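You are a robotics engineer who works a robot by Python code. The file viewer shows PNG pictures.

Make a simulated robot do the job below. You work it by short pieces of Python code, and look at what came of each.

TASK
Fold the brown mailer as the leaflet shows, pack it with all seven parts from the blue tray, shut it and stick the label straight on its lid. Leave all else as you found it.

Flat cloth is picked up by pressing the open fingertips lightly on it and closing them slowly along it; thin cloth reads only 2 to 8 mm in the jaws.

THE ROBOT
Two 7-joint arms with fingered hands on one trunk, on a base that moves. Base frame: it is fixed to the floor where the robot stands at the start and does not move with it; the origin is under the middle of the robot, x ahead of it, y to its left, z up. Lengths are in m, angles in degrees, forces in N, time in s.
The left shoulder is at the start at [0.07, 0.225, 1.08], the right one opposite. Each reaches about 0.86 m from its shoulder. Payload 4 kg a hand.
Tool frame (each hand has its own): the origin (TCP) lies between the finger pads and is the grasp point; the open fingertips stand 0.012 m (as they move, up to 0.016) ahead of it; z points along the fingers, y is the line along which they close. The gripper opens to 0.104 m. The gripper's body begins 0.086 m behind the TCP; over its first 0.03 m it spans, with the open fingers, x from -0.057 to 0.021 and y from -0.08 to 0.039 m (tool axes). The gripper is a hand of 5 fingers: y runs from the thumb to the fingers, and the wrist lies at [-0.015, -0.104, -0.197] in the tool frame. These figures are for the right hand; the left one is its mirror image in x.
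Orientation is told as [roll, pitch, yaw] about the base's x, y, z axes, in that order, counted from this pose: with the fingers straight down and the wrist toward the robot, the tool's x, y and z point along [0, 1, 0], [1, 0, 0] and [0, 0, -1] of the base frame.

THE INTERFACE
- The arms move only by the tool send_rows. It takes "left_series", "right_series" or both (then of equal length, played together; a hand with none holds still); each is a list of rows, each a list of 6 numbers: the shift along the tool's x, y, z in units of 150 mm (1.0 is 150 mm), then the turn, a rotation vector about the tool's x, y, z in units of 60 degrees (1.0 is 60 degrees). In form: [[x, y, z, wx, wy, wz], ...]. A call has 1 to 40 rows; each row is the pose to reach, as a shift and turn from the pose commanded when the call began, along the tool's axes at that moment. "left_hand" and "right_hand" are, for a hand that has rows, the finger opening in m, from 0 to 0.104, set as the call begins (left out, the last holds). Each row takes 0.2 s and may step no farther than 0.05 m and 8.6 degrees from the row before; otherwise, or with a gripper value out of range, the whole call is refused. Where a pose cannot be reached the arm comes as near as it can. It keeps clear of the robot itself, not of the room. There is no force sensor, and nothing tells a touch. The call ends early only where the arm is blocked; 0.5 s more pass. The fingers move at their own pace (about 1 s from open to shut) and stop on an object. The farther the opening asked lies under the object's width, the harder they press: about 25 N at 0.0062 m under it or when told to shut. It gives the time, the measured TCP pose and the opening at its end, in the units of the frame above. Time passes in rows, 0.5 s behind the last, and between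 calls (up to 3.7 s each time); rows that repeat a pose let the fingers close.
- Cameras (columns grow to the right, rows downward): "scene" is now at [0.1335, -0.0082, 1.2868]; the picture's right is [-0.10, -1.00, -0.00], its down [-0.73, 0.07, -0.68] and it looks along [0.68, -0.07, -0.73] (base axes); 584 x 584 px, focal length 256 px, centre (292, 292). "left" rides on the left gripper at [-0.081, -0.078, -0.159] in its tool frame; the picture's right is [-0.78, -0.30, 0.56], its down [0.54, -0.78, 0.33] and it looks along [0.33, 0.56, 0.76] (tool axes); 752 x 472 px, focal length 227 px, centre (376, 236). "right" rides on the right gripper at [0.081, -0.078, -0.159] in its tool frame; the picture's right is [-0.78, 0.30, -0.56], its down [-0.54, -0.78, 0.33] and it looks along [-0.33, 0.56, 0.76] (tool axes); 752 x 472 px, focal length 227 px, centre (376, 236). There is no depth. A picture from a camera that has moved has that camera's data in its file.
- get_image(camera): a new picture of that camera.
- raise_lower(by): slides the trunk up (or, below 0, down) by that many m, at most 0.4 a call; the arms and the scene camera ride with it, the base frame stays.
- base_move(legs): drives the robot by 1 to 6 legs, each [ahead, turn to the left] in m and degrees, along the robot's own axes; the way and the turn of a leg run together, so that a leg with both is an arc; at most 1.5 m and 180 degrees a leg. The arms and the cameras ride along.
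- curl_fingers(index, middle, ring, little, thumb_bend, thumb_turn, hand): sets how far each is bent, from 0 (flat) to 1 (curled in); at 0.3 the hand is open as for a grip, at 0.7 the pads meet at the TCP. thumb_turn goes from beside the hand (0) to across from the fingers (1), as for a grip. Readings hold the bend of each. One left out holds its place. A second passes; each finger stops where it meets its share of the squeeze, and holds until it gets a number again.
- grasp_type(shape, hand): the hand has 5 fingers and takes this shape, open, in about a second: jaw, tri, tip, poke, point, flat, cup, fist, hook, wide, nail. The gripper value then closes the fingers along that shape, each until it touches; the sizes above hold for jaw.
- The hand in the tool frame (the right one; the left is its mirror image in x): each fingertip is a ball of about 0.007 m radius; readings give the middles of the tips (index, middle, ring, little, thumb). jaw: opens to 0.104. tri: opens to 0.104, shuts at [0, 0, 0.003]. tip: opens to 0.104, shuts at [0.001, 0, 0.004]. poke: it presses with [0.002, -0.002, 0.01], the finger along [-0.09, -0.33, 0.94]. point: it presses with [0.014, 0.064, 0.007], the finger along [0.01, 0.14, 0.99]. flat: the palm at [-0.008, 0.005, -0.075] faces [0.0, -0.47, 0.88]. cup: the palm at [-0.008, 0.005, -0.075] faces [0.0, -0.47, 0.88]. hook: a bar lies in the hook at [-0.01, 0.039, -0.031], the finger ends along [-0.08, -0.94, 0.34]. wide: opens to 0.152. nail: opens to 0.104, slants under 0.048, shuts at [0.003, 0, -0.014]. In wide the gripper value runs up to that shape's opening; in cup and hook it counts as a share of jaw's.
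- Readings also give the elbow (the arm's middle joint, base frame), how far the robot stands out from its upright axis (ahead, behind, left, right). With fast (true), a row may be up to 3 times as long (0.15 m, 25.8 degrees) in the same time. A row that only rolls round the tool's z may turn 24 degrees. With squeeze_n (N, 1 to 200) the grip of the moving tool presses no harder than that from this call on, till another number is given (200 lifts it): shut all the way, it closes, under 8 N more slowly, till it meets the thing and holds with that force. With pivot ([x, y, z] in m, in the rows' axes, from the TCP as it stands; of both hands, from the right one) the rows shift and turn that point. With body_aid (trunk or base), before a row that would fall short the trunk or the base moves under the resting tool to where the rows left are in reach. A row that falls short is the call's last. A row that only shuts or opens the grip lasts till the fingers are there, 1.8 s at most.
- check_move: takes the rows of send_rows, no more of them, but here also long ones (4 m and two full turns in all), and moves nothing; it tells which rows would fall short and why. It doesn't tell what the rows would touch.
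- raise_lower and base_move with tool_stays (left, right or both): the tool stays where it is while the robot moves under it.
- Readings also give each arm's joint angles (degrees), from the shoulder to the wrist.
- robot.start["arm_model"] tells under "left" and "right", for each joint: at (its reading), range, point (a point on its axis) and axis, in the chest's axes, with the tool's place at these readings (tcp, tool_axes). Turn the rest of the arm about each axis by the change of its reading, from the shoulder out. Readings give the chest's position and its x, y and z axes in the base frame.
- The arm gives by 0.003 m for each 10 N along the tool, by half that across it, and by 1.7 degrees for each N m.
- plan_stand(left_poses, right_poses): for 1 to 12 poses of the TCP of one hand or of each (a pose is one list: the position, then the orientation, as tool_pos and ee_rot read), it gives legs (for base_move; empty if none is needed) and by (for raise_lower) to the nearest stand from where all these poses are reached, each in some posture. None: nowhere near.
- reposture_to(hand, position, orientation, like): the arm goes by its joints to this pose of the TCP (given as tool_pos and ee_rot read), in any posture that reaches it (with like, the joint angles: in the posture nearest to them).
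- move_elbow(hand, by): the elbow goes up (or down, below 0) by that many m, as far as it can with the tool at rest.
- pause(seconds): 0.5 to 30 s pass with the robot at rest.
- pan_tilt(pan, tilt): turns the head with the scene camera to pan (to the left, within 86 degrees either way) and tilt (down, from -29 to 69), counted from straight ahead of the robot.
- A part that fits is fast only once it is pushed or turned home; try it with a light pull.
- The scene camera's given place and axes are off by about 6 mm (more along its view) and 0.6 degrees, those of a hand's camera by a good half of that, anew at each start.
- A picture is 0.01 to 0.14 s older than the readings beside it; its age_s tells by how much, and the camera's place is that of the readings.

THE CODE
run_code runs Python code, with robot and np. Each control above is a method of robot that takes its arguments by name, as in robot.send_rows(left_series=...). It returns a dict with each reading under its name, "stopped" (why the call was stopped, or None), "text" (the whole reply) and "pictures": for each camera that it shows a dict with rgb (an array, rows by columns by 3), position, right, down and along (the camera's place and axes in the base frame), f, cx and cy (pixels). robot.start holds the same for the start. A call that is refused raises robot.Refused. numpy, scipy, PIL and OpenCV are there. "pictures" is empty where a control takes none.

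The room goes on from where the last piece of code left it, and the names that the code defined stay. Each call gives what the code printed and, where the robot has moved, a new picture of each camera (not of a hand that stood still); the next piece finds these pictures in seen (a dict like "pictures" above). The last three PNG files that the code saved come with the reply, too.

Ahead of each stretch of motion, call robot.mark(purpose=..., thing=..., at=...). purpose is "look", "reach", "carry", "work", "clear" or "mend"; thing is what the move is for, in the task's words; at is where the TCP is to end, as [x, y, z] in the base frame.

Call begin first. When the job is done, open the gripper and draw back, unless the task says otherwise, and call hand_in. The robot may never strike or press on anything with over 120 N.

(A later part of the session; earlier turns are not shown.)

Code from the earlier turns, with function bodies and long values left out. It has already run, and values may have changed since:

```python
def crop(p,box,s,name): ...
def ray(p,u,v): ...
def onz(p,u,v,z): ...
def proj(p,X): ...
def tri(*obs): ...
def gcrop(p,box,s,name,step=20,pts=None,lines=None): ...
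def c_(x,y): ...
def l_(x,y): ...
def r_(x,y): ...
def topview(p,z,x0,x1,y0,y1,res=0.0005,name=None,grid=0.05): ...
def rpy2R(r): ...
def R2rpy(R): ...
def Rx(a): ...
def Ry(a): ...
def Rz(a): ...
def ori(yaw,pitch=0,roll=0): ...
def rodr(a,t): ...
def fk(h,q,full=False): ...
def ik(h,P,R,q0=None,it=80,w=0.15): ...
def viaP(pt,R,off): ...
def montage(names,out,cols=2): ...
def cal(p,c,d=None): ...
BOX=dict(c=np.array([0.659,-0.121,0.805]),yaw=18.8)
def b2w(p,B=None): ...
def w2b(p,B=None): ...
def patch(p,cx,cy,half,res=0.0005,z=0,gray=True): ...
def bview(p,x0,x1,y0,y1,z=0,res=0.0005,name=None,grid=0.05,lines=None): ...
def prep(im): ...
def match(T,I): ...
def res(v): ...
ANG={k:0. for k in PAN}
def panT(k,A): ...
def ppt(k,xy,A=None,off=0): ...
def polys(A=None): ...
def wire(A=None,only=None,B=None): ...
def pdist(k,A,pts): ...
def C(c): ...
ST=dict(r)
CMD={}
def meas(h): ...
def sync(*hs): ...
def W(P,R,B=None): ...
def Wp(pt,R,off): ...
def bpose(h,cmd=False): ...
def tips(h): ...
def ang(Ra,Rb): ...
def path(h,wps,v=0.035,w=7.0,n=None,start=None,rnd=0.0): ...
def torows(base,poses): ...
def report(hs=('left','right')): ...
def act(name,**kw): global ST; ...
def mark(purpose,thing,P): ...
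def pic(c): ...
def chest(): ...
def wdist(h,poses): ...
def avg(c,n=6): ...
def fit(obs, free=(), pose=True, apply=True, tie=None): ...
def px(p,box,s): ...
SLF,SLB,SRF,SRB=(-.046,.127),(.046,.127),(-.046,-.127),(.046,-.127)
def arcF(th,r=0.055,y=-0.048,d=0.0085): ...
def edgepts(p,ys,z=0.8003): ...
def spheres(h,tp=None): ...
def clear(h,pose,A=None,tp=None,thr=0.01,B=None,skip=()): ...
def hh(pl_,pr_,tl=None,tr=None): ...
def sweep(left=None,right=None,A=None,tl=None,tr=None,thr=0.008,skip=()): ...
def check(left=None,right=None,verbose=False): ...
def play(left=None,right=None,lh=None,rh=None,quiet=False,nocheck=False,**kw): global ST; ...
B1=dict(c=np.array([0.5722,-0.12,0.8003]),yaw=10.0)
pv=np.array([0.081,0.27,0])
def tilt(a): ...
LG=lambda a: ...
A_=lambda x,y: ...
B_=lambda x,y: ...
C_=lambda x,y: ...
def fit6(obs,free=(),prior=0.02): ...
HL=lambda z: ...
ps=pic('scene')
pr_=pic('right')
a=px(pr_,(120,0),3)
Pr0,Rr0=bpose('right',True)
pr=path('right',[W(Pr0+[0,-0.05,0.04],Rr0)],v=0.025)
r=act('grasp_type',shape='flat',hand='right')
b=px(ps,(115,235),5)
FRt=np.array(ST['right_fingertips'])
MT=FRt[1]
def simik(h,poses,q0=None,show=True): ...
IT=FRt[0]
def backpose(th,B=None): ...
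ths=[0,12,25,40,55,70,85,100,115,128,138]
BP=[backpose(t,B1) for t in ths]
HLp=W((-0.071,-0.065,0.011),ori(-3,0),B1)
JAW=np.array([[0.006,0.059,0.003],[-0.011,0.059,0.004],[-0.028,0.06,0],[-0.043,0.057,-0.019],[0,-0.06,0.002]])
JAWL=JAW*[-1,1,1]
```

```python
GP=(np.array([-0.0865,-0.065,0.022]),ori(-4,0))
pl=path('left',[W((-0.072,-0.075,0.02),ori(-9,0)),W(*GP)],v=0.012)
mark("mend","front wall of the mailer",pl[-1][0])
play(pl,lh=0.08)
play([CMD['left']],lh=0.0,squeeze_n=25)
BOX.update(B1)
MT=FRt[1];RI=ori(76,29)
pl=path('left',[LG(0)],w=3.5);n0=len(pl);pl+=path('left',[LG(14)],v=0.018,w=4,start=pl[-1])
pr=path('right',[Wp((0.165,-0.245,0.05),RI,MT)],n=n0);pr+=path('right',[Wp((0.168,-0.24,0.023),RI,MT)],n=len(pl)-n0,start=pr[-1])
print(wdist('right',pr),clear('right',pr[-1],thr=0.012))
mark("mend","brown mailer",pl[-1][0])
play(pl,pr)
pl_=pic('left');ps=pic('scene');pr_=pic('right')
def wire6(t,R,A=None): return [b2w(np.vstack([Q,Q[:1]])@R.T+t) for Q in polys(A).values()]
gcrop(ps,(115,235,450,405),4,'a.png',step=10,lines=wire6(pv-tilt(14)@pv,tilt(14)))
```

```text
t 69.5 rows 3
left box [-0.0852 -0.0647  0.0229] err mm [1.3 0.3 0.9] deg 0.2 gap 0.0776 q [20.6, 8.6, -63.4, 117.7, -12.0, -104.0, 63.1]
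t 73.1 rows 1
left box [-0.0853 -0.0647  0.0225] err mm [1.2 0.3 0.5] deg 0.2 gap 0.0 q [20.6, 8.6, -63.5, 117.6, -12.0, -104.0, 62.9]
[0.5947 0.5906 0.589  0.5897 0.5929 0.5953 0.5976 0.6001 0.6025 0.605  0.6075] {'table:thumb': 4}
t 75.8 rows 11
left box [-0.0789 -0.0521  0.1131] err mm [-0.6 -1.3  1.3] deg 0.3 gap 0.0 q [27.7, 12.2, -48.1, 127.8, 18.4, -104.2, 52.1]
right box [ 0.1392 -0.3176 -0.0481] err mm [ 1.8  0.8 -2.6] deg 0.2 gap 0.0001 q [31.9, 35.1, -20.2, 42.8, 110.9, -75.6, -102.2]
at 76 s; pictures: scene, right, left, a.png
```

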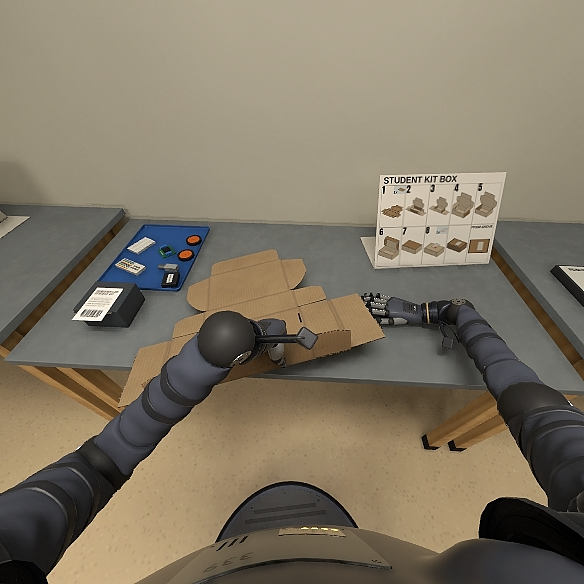

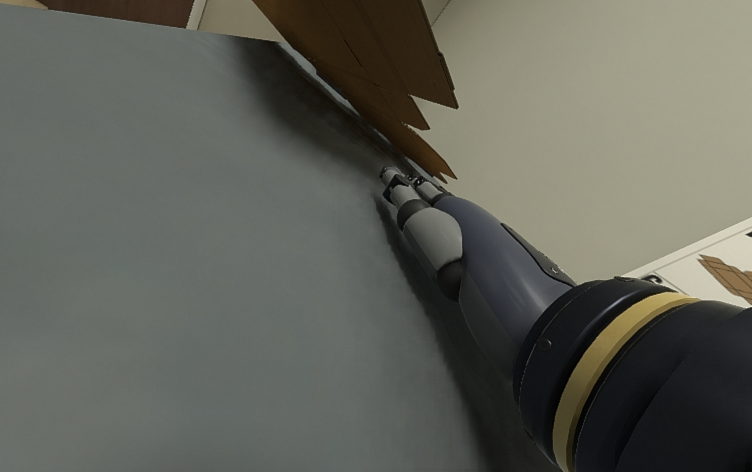

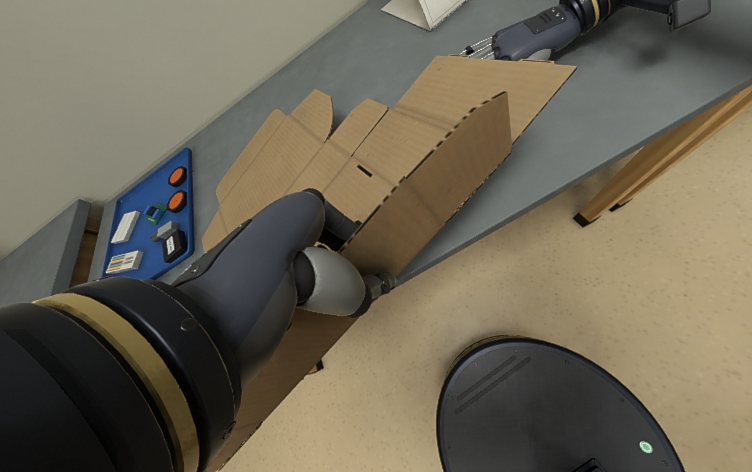

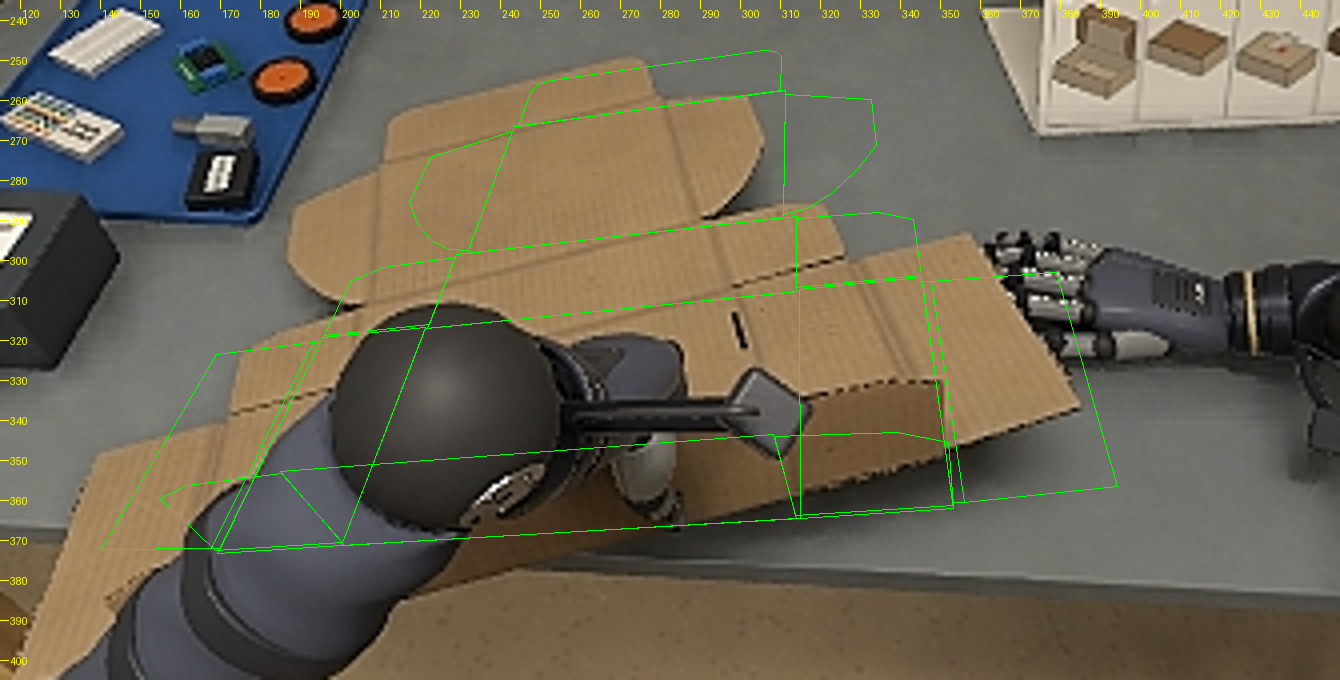

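```python
b=px(ps,(115,235),4);c=px(pl_,(0,0),1)
t6,R6,A6=fit6([b(739,330,'floor',SRB),b(970,234,'innerR',(.081,-.294)),b(1081,407,'innerR',(-.079,-.294)),b(98,454,'innerL',(.081,.294)),b(294,208,'dustL',(.303,.191)),b(749,96,'dustR',(.303,-.191)),b(941,381,'earFR',(-.146,-.211)),b(824,203,'earBR',(.147,-.211)),
 c(365.5,171,'floor',SRB),c(576.5,66,'innerR',(-.079,-.294)),c(437,55.5,'innerR',(.081,-.294)),c(316,90,'dustR',(.303,-.191)),c(506,92,'earFR',(-.146,-.211)),c(367,99,'earBR',(.147,-.211))],['back','lid','sideR','sideL','front'])
for k,xy in [('floor',(-.0865,-.132)),('floor',(-.0865,.132)),('lid',(.166,-.122)),('dustR',(.186,-.156)),('dustR',(.21,-.175)),('dustR',(.239,-.191)),('dustR',(.303,-.191)),('earBR',(.159,-.188)),('innerR',(.081,-.294)),('lid',(.2,-.07))]:print(k,xy,R6@ppt(k,xy,A6)+t6)
print('pinch in blank',(bpose('left')[0]-t6)@R6,ST['left_fingertips'],ST['left_bend'])
```

```text
t [-0.0147  0.0249  0.0677] rpy [-7.8 10.1 14.1] {'back': 3.6, 'lid': -0.9, 'sideR': 0.6, 'sideL': 0.8, 'front': 88.4} res [ 0.3  0.  -0.7 -0.4 -0.3 -1.   0.1 -0.1  0.  -0.1 -0.7  0.2 -0.2  0.2 -0.5  0.3  0.2 -0.4  0.3  0.2  0.3  0.1  0.1 -0.1 -0.  -0.  -0.1 -0. ]
floor (-0.0865, -0.132) [-0.0621 -0.1217  0.1018]
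floor (-0.0865, 0.132) [-0.1321  0.1303  0.0663]
lid (0.166, -0.122) [ 0.1769 -0.0506  0.0612]
dustR (0.186, -0.156) [ 0.2051 -0.0781  0.0632]
dustR (0.21, -0.175) [ 0.2332 -0.0902  0.0627]
dustR (0.239, -0.191) [ 0.2653 -0.0983  0.0611]
dustR (0.303, -0.191) [ 0.3267 -0.0824  0.0528]
earBR (0.159, -0.188) [ 0.1877 -0.1153  0.0709]
innerR (0.081, -0.294) [ 0.1411 -0.2358  0.0961]
lid (0.2, -0.07) [0.1957 0.0075 0.0498]
pinch in blank [-0.0878 -0.0626  0.0222] [[-0.0052, 0.0067, 0.0035], [0.0103, 0.0012, 0.0027], [0.0277, -0.0035, -0.001], [0.0434, 0.0022, -0.0119], [-0.0016, -0.0075, 0.0016]] [0.7, 0.71, 0.73, 0.72, 0.7, 1.0]
at 76 s; pictures: none, as the robot has not moved
```

```python
B2=dict(c=b2w([-0.0166,0.0171,0]),yaw=24.1)
Ldown=LG(0)
def backpose(th,B=None):
    r=np.interp(th,[0,40,90,138],[0.10,0.098,0.085,0.07]);yw=np.interp(th,[0,18,40,90,138],[80,80,90,110,115])
    pt=np.interp(th,[0,18,50,80,138],[28,28,30,39,41]);ro=np.interp(th,[0,18,60,138],[0,8,50,125])
    R=Ry(-ro)@ori(yw,pt);p=ppt('back',(0.0865+r,-0.085),{'back':th},-0.011)
    p[2]=max(p[2],0.0235)
    return W(p-R@IT,R,B)
ths=[0,18,30,42,55,70,85,100,115,128,138]
BP=[backpose(t,B2) for t in ths]
for t,P in zip(ths,BP):print(t,{k:v for k,v in clear('right',P,{'back':max(t,20)},B=B2,thr=0.006).items() if v<-3 or k[:3] in('tab','ear','sid','inn')})
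HLp=W((-0.071,-0.065,0.011),ori(-3,0),B2)
st0=dict(ST)
for dz in (-0.08,-0.12):
    ST['chest position']=list(np.array(st0['chest position'])+[0,0,dz]);print(dz,wdist('right',BP))
    simik('left',[CMD['left'],CMD['left'],Ldown,HLp])
simik('right',BP);ST=dict(st0)
```

```text
0 {'dustR:palm': -12, 'dustR:index': -10, 'dustR:middle': -10, 'back:thumb_tip': -8, 'earBR:thumb': -7, 'dustR:ring': -5, 'lid:index': -4, 'earBR:thumb_tip': -4}
18 {'dustR:palm': -11, 'dustR:middle': -11, 'dustR:index': -10, 'dustR:ring': -9, 'back:thumb_tip': -5, 'lid:index': -5, 'earBR:thumb': -5, 'dustR:little': -5, 'earBR:thumb_tip': -3, 'earBR:palm': 2, 'earBR:index': 5, 'table:thumb': 5}
30 {'dustR:palm': -14, 'dustR:middle': -12, 'dustR:index': -11, 'dustR:ring': -9, 'dustR:little': -6, 'lid:index': -5, 'back:thumb_tip': -4, 'earBR:thumb_tip': -4, 'earBR:thumb': -2}
42 {'dustR:palm': -12, 'dustR:index': -10, 'dustR:middle': -10, 'dustR:ring': -7, 'lid:index': -4, 'dustR:little': -4, 'earBR:thumb_tip': -3, 'earBR:thumb': -1}
55 {'dustR:index': -8, 'dustR:palm': -8, 'dustR:middle': -6, 'earBR:thumb_tip': 0, 'earBR:thumb': 2}
70 {'earBR:thumb_tip': 4}
85 {}
100 {}
115 {}
128 {}
138 {}
-0.08 [0.6442 0.6359 0.6361 0.6283 0.6144 0.5999 0.5702 0.5224 0.4772 0.4432 0.4221]
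[  44.   12.  -48.  130.   33. -114.   63.] err 0 margin 1 elbow [-0.21  0.23  0.09]
[  49.   16.  -54.  130.   38. -109.   69.] err 0 margin 6 elbow [-0.2   0.25  0.12]
[  48.   15.  -76.  127.   18. -106.   73.] err 0 margin 9 elbow [-0.2   0.25  0.11]
[  48.   11.  -77.  120.   14. -113.   84.] err 0 margin 2 elbow [-0.2   0.22  0.11]
-0.12 [0.6305 0.6219 0.6231 0.6167 0.604  0.5907 0.5625 0.5149 0.4686 0.4326 0.4093]
[  55.   14.  -51.  130.   44. -114.   72.] err 0 margin 1 elbow [-0.17  0.25  0.11]
[  62.   19.  -57.  130.   50. -107.   78.] err 0 margin 8 elbow [-0.17  0.27  0.14]
[  63.   16.  -81.  129.   32. -106.   84.] err 0 margin 9 elbow [-0.16  0.26  0.14]
[  66.   12.  -85.  123.   32. -112.   99.] err 0 margin 3 elbow [-0.15  0.24  0.15]
[ 60.  13. -34.  28. 101. -81. -93.] err 0 margin 26 elbow [-0.07 -0.32  0.13]
[ 57.  15. -31.  35. 101. -77. -97.] err 0 margin 33 elbow [-0.08 -0.34  0.12]
[  58.   14.  -29.   34.  101.  -79. -110.] err 0 margin 32 elbow [-0.08 -0.33  0.13]
[  58.   15.  -28.   39.  101.  -80. -119.] err 0 margin 35 elbow [-0.08 -0.34  0.13]
[  57.   17.  -27.   46.  101.  -81. -127.] err 0 margin 34 elbow [-0.08 -0.35  0.12]
[  56.   18.  -26.   53.  101.  -83. -138.] err 0 margin 32 elbow [-0.09 -0.35  0.12]
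[  53.   21.  -26.   64.  100.  -82. -144.] err 0 margin 28 elbow [-0.1  -0.37  0.11]
[  46.   25.  -24.   80.   97.  -77. -149.] err 0 margin 23 elbow [-0.12 -0.4   0.08]
[  38.   28.  -21.   93.   95.  -71. -157.] err 0 margin 15 elbow [-0.15 -0.42  0.06]
[  31.   29.  -18.  102.   93.  -65. -166.] err 0 margin 6 elbow [-0.18 -0.43  0.04]
[  24.   29.  -15.  108.   91.  -62. -172.] err 10 margin 0 elbow [-0.21 -0.44  0.02]
at 76 s; pictures: none, as the robot has not moved
```

```python
st0=dict(ST)
def fake(ahead,turn,dz=0):
    global ST
    ST=dict(st0);c,A=chest();hd=np.degrees(np.arctan2(A[1,0],A[0,0]))
    ST['chest position']=list(c+Rz(hd+turn/2)@[ahead,0,dz]);ST['chest axes']=Rz(hd+turn).T.tolist()
fake(0.05,9)
print(wdist('right',BP));simik('left',[CMD['left'],CMD['left'],Ldown,HLp]);simik('right',[CMD['right']]+BP)
c,A=chest();print([A.T@(P+R@np.array([-0.087,-0.087,-0.171])-c) for P,R in (CMD['left'],Ldown,HLp)])
ST=dict(st0)
```

```text
[0.6071 0.6002 0.5975 0.586  0.569  0.5512 0.5179 0.4709 0.4309 0.4042 0.3905]
[  30.    7.  -60.  128.   18. -104.   56.] err 0 margin 11 elbow [-0.27  0.23  0.12]
[  33.    9.  -62.  128.   20. -103.   59.] err 0 margin 12 elbow [-0.26  0.25  0.13]
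[ 29.   9. -79. 120.  -2. -97.  61.] err 0 margin 18 elbow [-0.28  0.24  0.11]
[  25.    4.  -77.  113.  -10. -103.   69.] err 0 margin 12 elbow [-0.29  0.2   0.1 ]
[  2.  47.  -3.  65. 119. -70. -99.] err 0 margin 45 elbow [-0.19 -0.49  0.18]
[ 37.  26. -26.  45. 104. -74. -98.] err 0 margin 41 elbow [-0.06 -0.34  0.17]
[  34.   26.  -23.   48.  103.  -71. -104.] err 0 margin 44 elbow [-0.07 -0.35  0.16]
[  35.   26.  -20.   50.  103.  -74. -116.] err 0 margin 41 elbow [-0.07 -0.35  0.16]
[  34.   26.  -18.   55.  102.  -75. -124.] err 0 margin 40 elbow [-0.07 -0.35  0.16]
[  32.   27.  -16.   62.  102.  -76. -133.] err 0 margin 39 elbow [-0.08 -0.36  0.16]
[  30.   28.  -14.   69.  101.  -78. -144.] err 0 margin 28 elbow [-0.09 -0.37  0.16]
[  26.   30.  -13.   79.   99.  -77. -151.] err 0 margin 21 elbow [-0.1  -0.38  0.15]
[  18.   32.   -9.   93.   96.  -72. -159.] err 0 margin 13 elbow [-0.14 -0.41  0.14]
[   8.   32.   -4.  103.   94.  -66. -170.] err 0 margin 2 elbow [-0.18 -0.42  0.12]
[  -0.   27.    2.  109.   91.  -66. -172.] err 38 margin 0 elbow [-0.22 -0.41  0.11]
[  -6.   22.    6.  113.   90.  -65. -172.] err 80 margin 0 elbow [-0.26 -0.4   0.1 ]
[array([ 0.257 , -0.095 , -0.0943]), array([ 0.2119, -0.1365, -0.2071]), array([ 0.2451, -0.1676, -0.2181])]
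at 76 s; pictures: none, as the robot has not moved
```

```python
mark("reach","back wall of the mailer",BP[0][0])
r=act('base_move',legs=[[0.035,9]],tool_stays='both');print(r['robot x, y, heading'],r['chest position']);report()
sync()
BOX.update(B2)
P0_,R0_=bpose('right',True);print(P0_+R0_@IT,R2rpy(R0_))
pr=path('right',[Wp((0.165,-0.225,0.0235),ori(76,28),IT),BP[0]],v=0.025,rnd=1)
print(wdist('right',pr))
play(right=pr)
print(tips('right'))
```

```text
[0.1519, -0.2756, 27.4] [0.156, -0.2785, 1.1998]
left box [-0.0788 -0.0519  0.1116] err mm [-0.5 -1.1 -0.2] deg 0.2 gap 0.0 q [28.3, 5.4, -56.0, 126.4, 16.5, -104.7, 51.1]
right box [ 0.1379 -0.3205 -0.0486] err mm [ 0.6 -2.1 -3.1] deg 0.3 gap 0.0001 q [7.0, 47.7, -7.9, 61.8, 121.3, -69.3, -100.3]
[ 0.0921 -0.2959  0.0184] [  0.1 -29.   61.6]
[0.5813 0.5928 0.6055 0.6187 0.6276 0.627  0.6238 0.6214 0.6199 0.6193 0.6196]
t 80.6 rows 11
right box [ 0.1868 -0.1569 -0.0424] err mm [ 1.9  2.6 -0.2] deg 0.5 gap 0.0001 q [41.9, 23.8, -27.9, 36.9, 104.4, -74.8, -100.7]
[[ 0.1886 -0.0818  0.0226]
 [ 0.2124 -0.0749  0.0239]
 [ 0.2326 -0.088   0.024 ]
 [ 0.2499 -0.1179  0.0245]
 [ 0.1521 -0.1225  0.0243]]
at 81 s; pictures: scene, right
```

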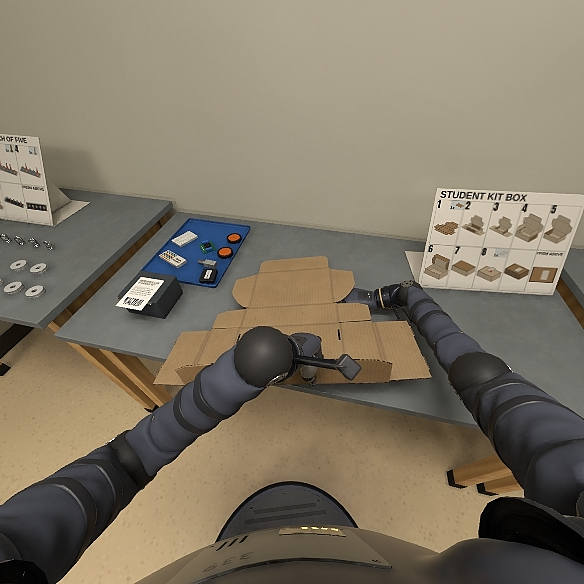

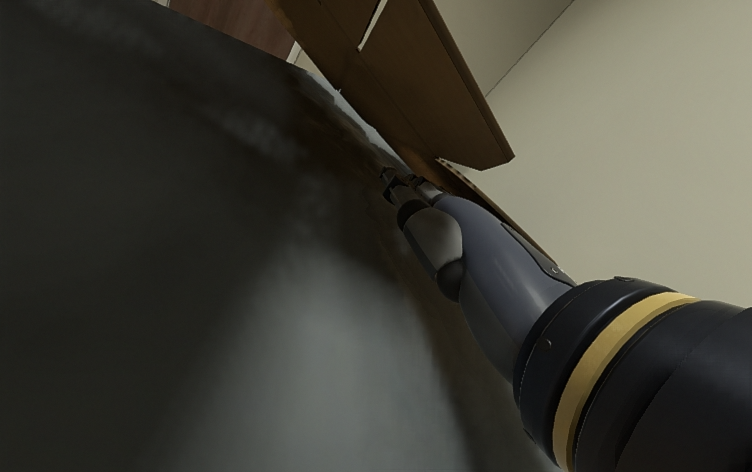

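```python
print(w2b(C('right')['position']))
c_,r_,n_=spheres('right');q=w2b(c_@CMD['right'][1].T+CMD['right'][0]);print(q[n_=='camera'],r_[n_=='camera'])
print(clear('right',CMD['right'],{'back':20},thr=0.03))
gcrop(C('scene'),(200,240,460,400),5,'a.png',step=10,lines=wire({'back':0}))
```

```text
[ 0.0816 -0.2876  0.0604]
[[ 0.072  -0.2992  0.068 ]
 [ 0.1442 -0.3042  0.0686]
 [ 0.1278 -0.3037  0.0693]
 [ 0.1114 -0.3032  0.07  ]
 [ 0.095  -0.3027  0.0708]
 [ 0.0785 -0.3022  0.0715]] [0.026 0.012 0.012 0.012 0.012 0.012]
{'dustR:palm': -12, 'dustR:index': -10, 'dustR:middle': -10, 'back:thumb_tip': -8, 'earBR:thumb': -7, 'dustR:ring': -5, 'lid:index': -4, 'earBR:thumb_tip': -4, 'back:thumb': -2, 'lid:middle': 1, 'dustR:little': 1, 'lid:thumb_tip': 3, 'lid:index_tip': 5, 'dustR:thumb_tip': 6, 'earBR:palm': 7, 'dustR:thumb': 7, 'table:thumb': 8, 'back:index': 9, 'lid:thumb': 9, 'earBR:index': 9, 'lid:ring': 10, 'lid:middle_tip': 12, 'table:index_tip': 16, 'table:thumb_tip': 17, 'back:index_tip': 18, 'table:index': 18, 'table:ring_tip': 18, 'table:little_tip': 18, 'table:middle_tip': 18, 'table:wrist': 18, 'lid:ring_tip': 19, 'lid:little': 19, 'table:ring': 19, 'table:middle': 19, 'table:palm': 21, 'table:little': 21, 'lid:little_tip': 25, 'dustR:little_tip': 25, 'earBR:middle': 28, 'back:palm': 30, 'back:middle': 30}
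at 81 s; pictures: a.png
```

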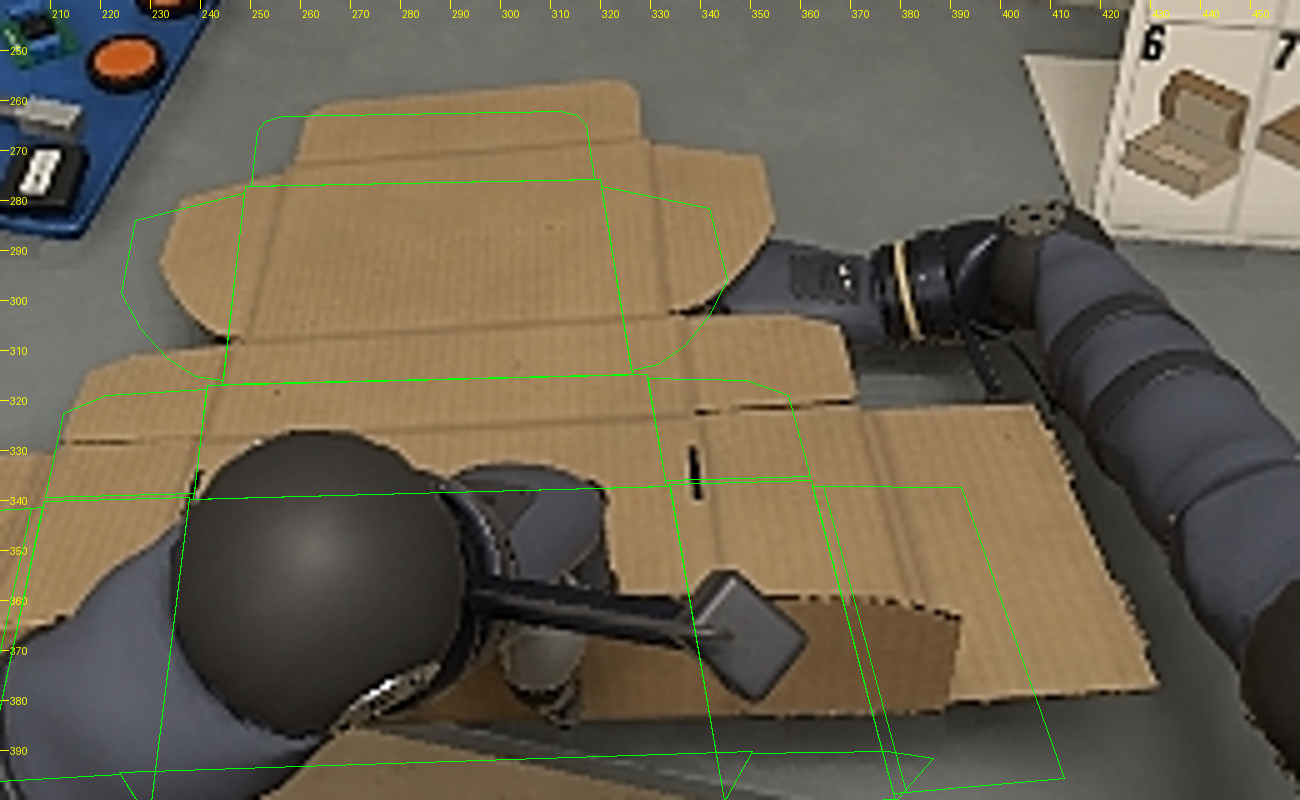

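```python
P0_,R0_=bpose('right',True)
pr=path('right',[W(P0_+[0.003,-0.031,-0.001],R0_)],n=3)
Pd=Ldown[0]+np.array([0,0,0.003])
pl=path('left',[(Pd,Rz(24)@rodr(np.array([0,-1.,0]),np.radians(3))@Rz(-24)@Rz(6)@Ldown[1])],v=0.014)
mark("carry","brown mailer",pl[-1][0])
play(pl,pr)
pl_=pic('left');ps=pic('scene');pr_=pic('right')
gcrop(ps,(130,240,460,410),4,'a.png',step=10,lines=wire({'back':0}))
```

```text
t 82.5 rows 7
left box [-0.0883 -0.0612  0.0238] err mm [-0.5  1.4 -1.2] deg 0.3 gap 0.0 q [29.3, 7.6, -80.1, 118.2, -7.0, -99.8, 65.3]
right box [ 0.1885 -0.19   -0.0429] err mm [0.5 0.6 0.3] deg 0.4 gap 0.0001 q [44.6, 24.7, -27.1, 30.2, 104.9, -78.5, -104.9]
at 82 s; pictures: scene, right, left, a.png
```

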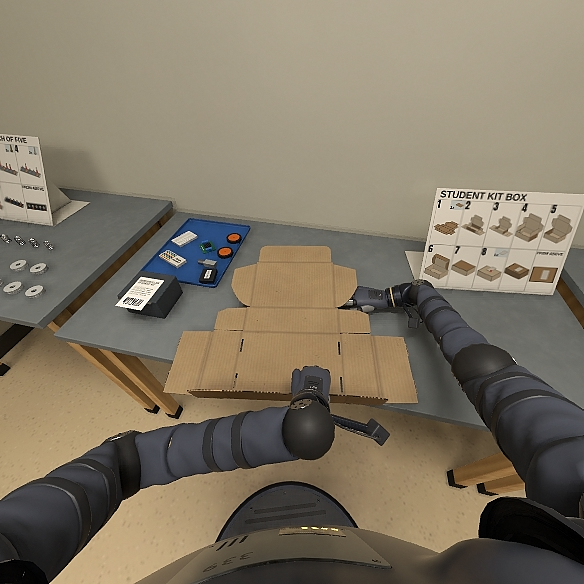

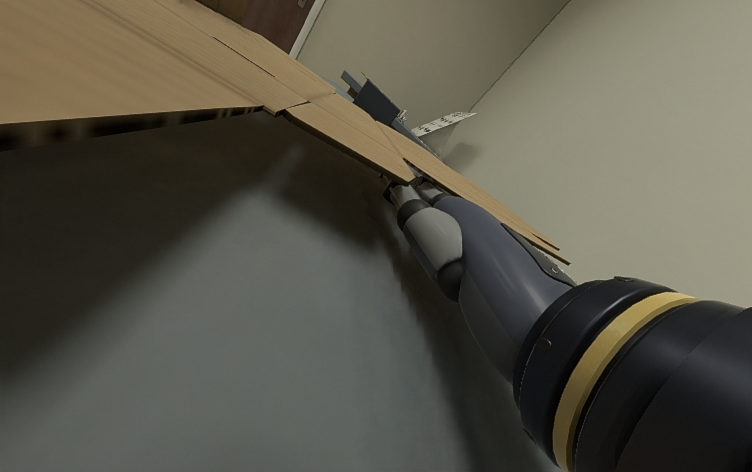

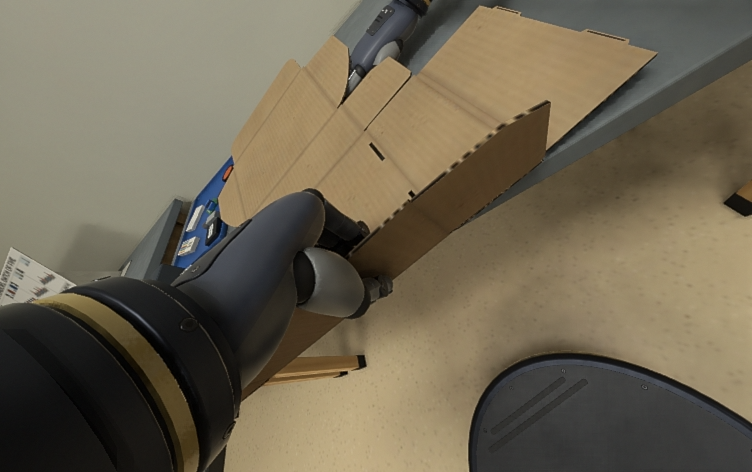

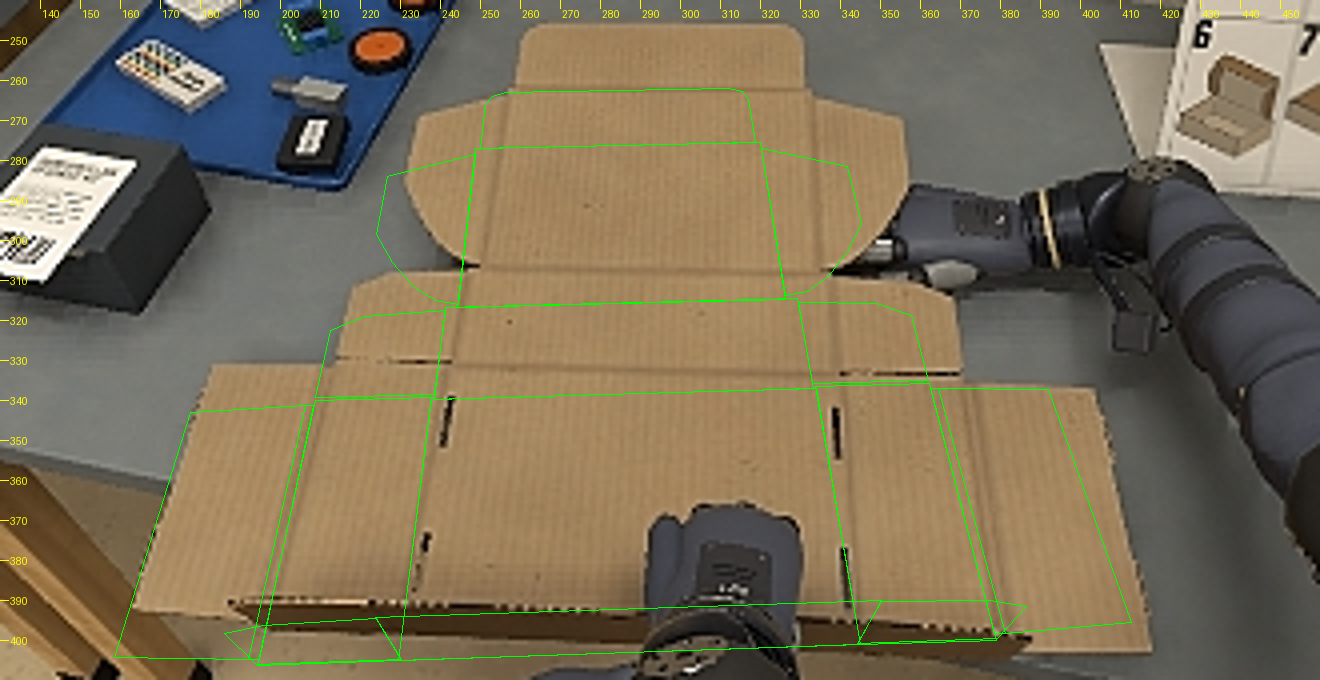

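```python
HL=lambda z,x=-0.071:W((x,-0.065,z),ori(-6,0))
pl=path('left',[HL(0.028,-0.073)],n=4);pl+=path('left',[HL(0.014),HL(0.0045)+(0.005,)],v=0.008,start=pl[-1])
mark("work","floor of the mailer",pl[-1][0])
play(pl,lh=0.104,squeeze_n=200)
print(tips('left'),tips('right'))
pl_=pic('left');ps=pic('scene');pr_=pic('right')
gcrop(ps,(130,230,460,410),4,'a.png',step=10,lines=wire({'back':18}));gcrop(pl_,(200,0,700,270),3,'b.png')
```

```text
t 84.6 rows 8
left box [-0.0728 -0.0664  0.0139] err mm [-1.8 -1.4  9.4] deg 2.1 gap 0.0959 q [28.6, 5.3, -78.0, 112.9, -7.5, -99.7, 68.4]
[[-0.017  -0.0784  0.013 ]
 [-0.0134 -0.0612  0.0144]
 [-0.0114 -0.0456  0.0149]
 [-0.0132 -0.0299  0.0336]
 [-0.1323 -0.0601  0.01  ]] [[ 0.1908 -0.1152  0.0189]
 [ 0.2134 -0.1075  0.0233]
 [ 0.2336 -0.1206  0.0233]
 [ 0.2509 -0.1506  0.0237]
 [ 0.1556 -0.1537  0.0239]]
at 85 s; pictures: scene, left, a.png, b.png
```

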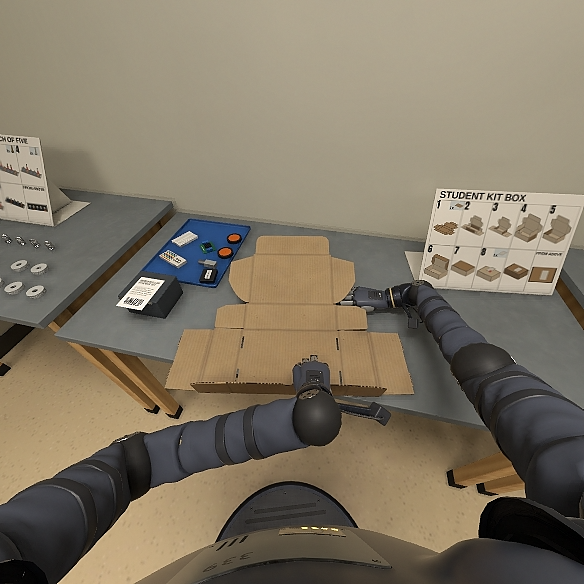

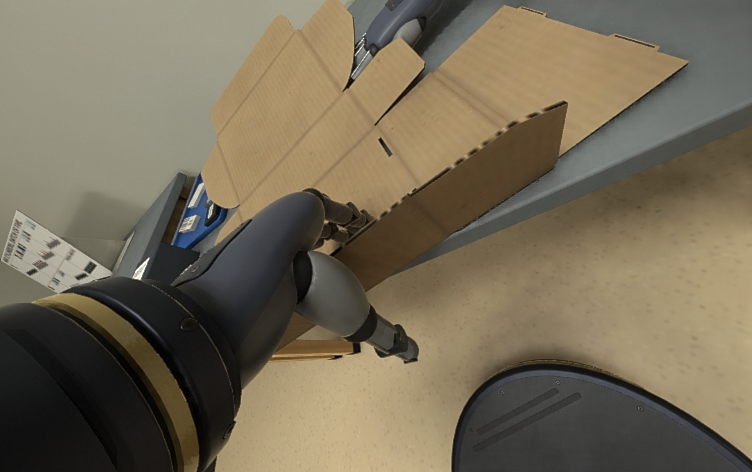

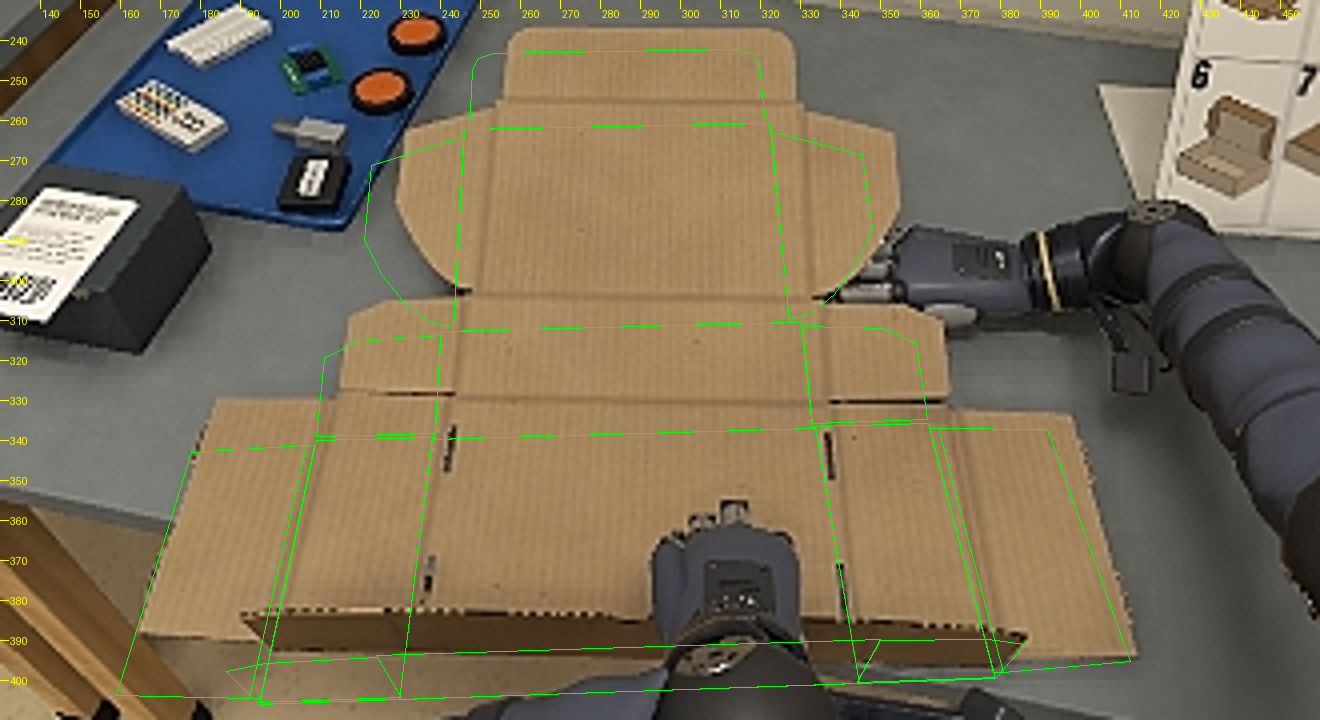

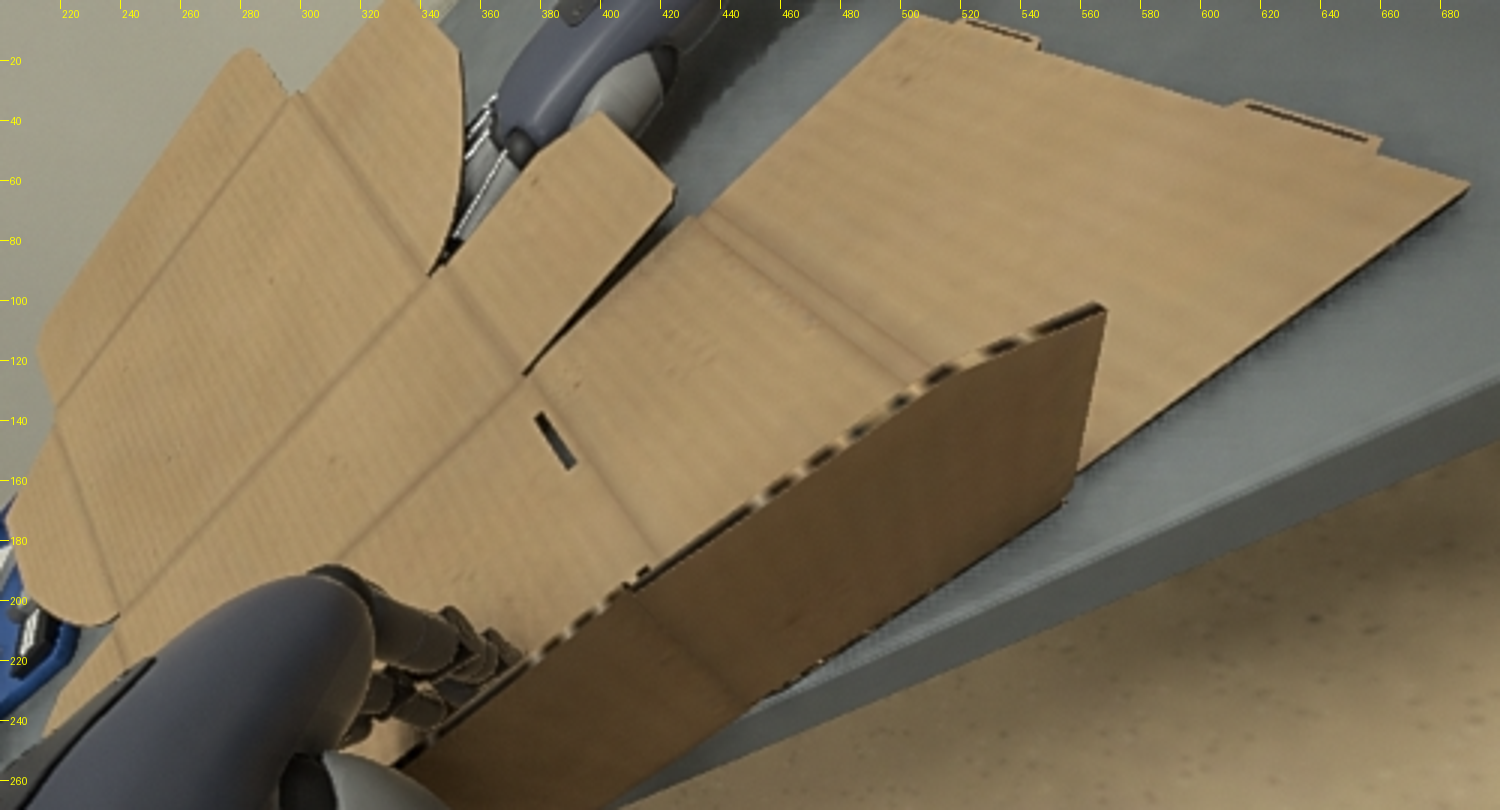

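```python
b=px(ps,(130,230),4);c=px(pl_,(200,0),3);ANG['back']=18
t6,R6,A6=fit6([b(829,456,'floor',SRB),b(449,449,'floor',SLB),b(1072,414,'innerR',(.081,-.294)),b(1137,657,'innerR',(-.079,-.294)),b(217,398,'innerL',(.081,.294)),b(138,630,'innerL',(-.079,.294)),b(405,130,'dustL',(.303,.191)),b(893,133,'dustR',(.303,-.191)),b(1026,635,'earFR',(-.146,-.211)),b(241,614,'earFL',(-.146,.211)),b(812,298,'lid',(.166,-.122)),b(470,292,'lid',(.166,.122)),
 c(555,441,'floor',SRB),c(1471,184,'innerR',(-.079,-.294)),c(912,12,'innerR',(.081,-.294)),c(1102,306,'earFR',(-.146,-.211)),c(601,110,'earBR',(.147,-.211)),c(429,274,'lid',(.166,-.122)),c(296,92,'lid',(.334,-.119))],['back','lid','sideR','sideL','front','earBR','dustR'])
print((tips('left')-t6)@R6,(tips('right')-t6)@R6)
```

```text
t [ 0.019  -0.007   0.0083] rpy [-0.  -3.7 -3.5] {'back': 14.1, 'lid': -0.9, 'sideR': 1.0, 'sideL': -0.5, 'front': 87.4, 'earBR': 6.9, 'dustR': 5.4} res [ 0.5  0.2  0.2 -0.4  0.1  0.1  0.2 -0.6  0.  -0.2  0.1  0.1  0.4 -0.5  0.6  0.1  0.1  0.1  0.2  0.1  0.4 -0.2  1.7 -0.6  0.2 -0.4  0.1 -0.1  1.4  0.1 -0.1
  0.1 -0.9  0.4 -0.9  0.7 -1.1  1. ]
[[-0.0313 -0.0735  0.0067]
 [-0.0285 -0.0561  0.008 ]
 [-0.0275 -0.0404  0.0083]
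 [-0.029  -0.0249  0.0273]
 [-0.1474 -0.0622  0.0112]] [[ 0.1784 -0.0976 -0.0011]
 [ 0.2007 -0.0886  0.0019]
 [ 0.2216 -0.1004  0.0006]
 [ 0.2406 -0.1293 -0.0003]
 [ 0.1459 -0.1381  0.0061]]
at 85 s; pictures: none, as the robot has not moved
```

```python
BOX.update(dict(c=b2w([0.0195,-0.007,0]),yaw=20.6))
def backpose(th,B=None):
    r=np.interp(th,[0,40,90,138],[0.095,0.095,0.085,0.07]);yw=np.interp(th,[0,20,40,90,138],[83,83,90,108,112])
    pt=np.interp(th,[0,20,50,80,138],[28,28,31,39,41]);ro=np.interp(th,[0,20,60,138],[0,6,48,120])
    R=Ry(-ro)@ori(yw,pt);p=ppt('back',(0.0865+r,np.interp(th,[20,45],[-0.095,-0.072])),{'back':th},-0.011)
    p[2]=max(p[2],0.0235)+np.interp(th,[20,70,110],[0.004,0.006,0.0])
    return W(p-R@IT,R,B)
ths=[24,32,42,53,64,76]
BP=[backpose(t) for t in ths]
for t,P in zip(ths,BP):print(t,{k:v for k,v in clear('right',P,{'back':t+3},thr=0.012).items() if v<-3 or k[:3] in('tab','ear','sid','inn')})
pr=path('right',BP,v=0.015,w=6)
pl=path('left',[(CMD['left'][0]-[0,0,0.002],CMD['left'][1])],n=2)
mark("work","back wall of the mailer",pr[-1][0])
play(pl,pr)
print(tips('left'),tips('right'),ST['right_elbow'])
pl_=pic('left');ps=pic('scene');pr_=pic('right')
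gcrop(ps,(130,150,460,410),4,'a.png',step=10,lines=wire({'back':78}))
```

```text
24 {'dustR:index': -8, 'dustR:middle': -8, 'dustR:palm': -7, 'earBR:thumb_tip': -6, 'earBR:thumb': -6, 'back:thumb_tip': -5, 'dustR:ring': -4, 'earBR:palm': 7, 'earBR:index': 9}
32 {'dustR:palm': -10, 'dustR:index': -9, 'dustR:middle': -8, 'back:thumb_tip': -5, 'earBR:thumb_tip': -4, 'earBR:thumb': -4, 'earBR:palm': 11}
42 {'dustR:palm': -12, 'dustR:index': -10, 'dustR:middle': -5, 'earBR:thumb': -2, 'earBR:thumb_tip': 3}
53 {'dustR:palm': -9, 'dustR:index': -7, 'earBR:thumb': 2, 'earBR:thumb_tip': 5}
64 {'earBR:thumb': 6, 'earBR:thumb_tip': 7}
76 {'earBR:thumb_tip': 10, 'earBR:thumb': 12}
t 88.4 rows 12
left box [-0.0856 -0.0631  0.0103] err mm [1.2 0.3 7.8] deg 2.3 gap 0.0976 q [28.7, 5.6, -77.9, 112.7, -7.6, -99.3, 68.3]
right box [ 0.1986 -0.1294  0.0767] err mm [ 0.  -0.3  1.1] deg 0.5 gap 0.0961 q [33.5, 30.5, -19.7, 67.0, 105.1, -73.1, -145.8]
[[-0.0292 -0.0718  0.0096]
 [-0.0243 -0.0549  0.0099]
 [-0.0256 -0.0387  0.0116]
 [-0.0285 -0.0226  0.0313]
 [-0.1461 -0.0608  0.0069]] [[ 0.1178 -0.072   0.0901]
 [ 0.1238 -0.0563  0.1098]
 [ 0.1371 -0.0602  0.1284]
 [ 0.1533 -0.0805  0.1511]
 [ 0.1147 -0.1223  0.0712]] [0.5505, -0.5061, 0.9681]
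at 89 s; pictures: scene, right, left, a.png
```

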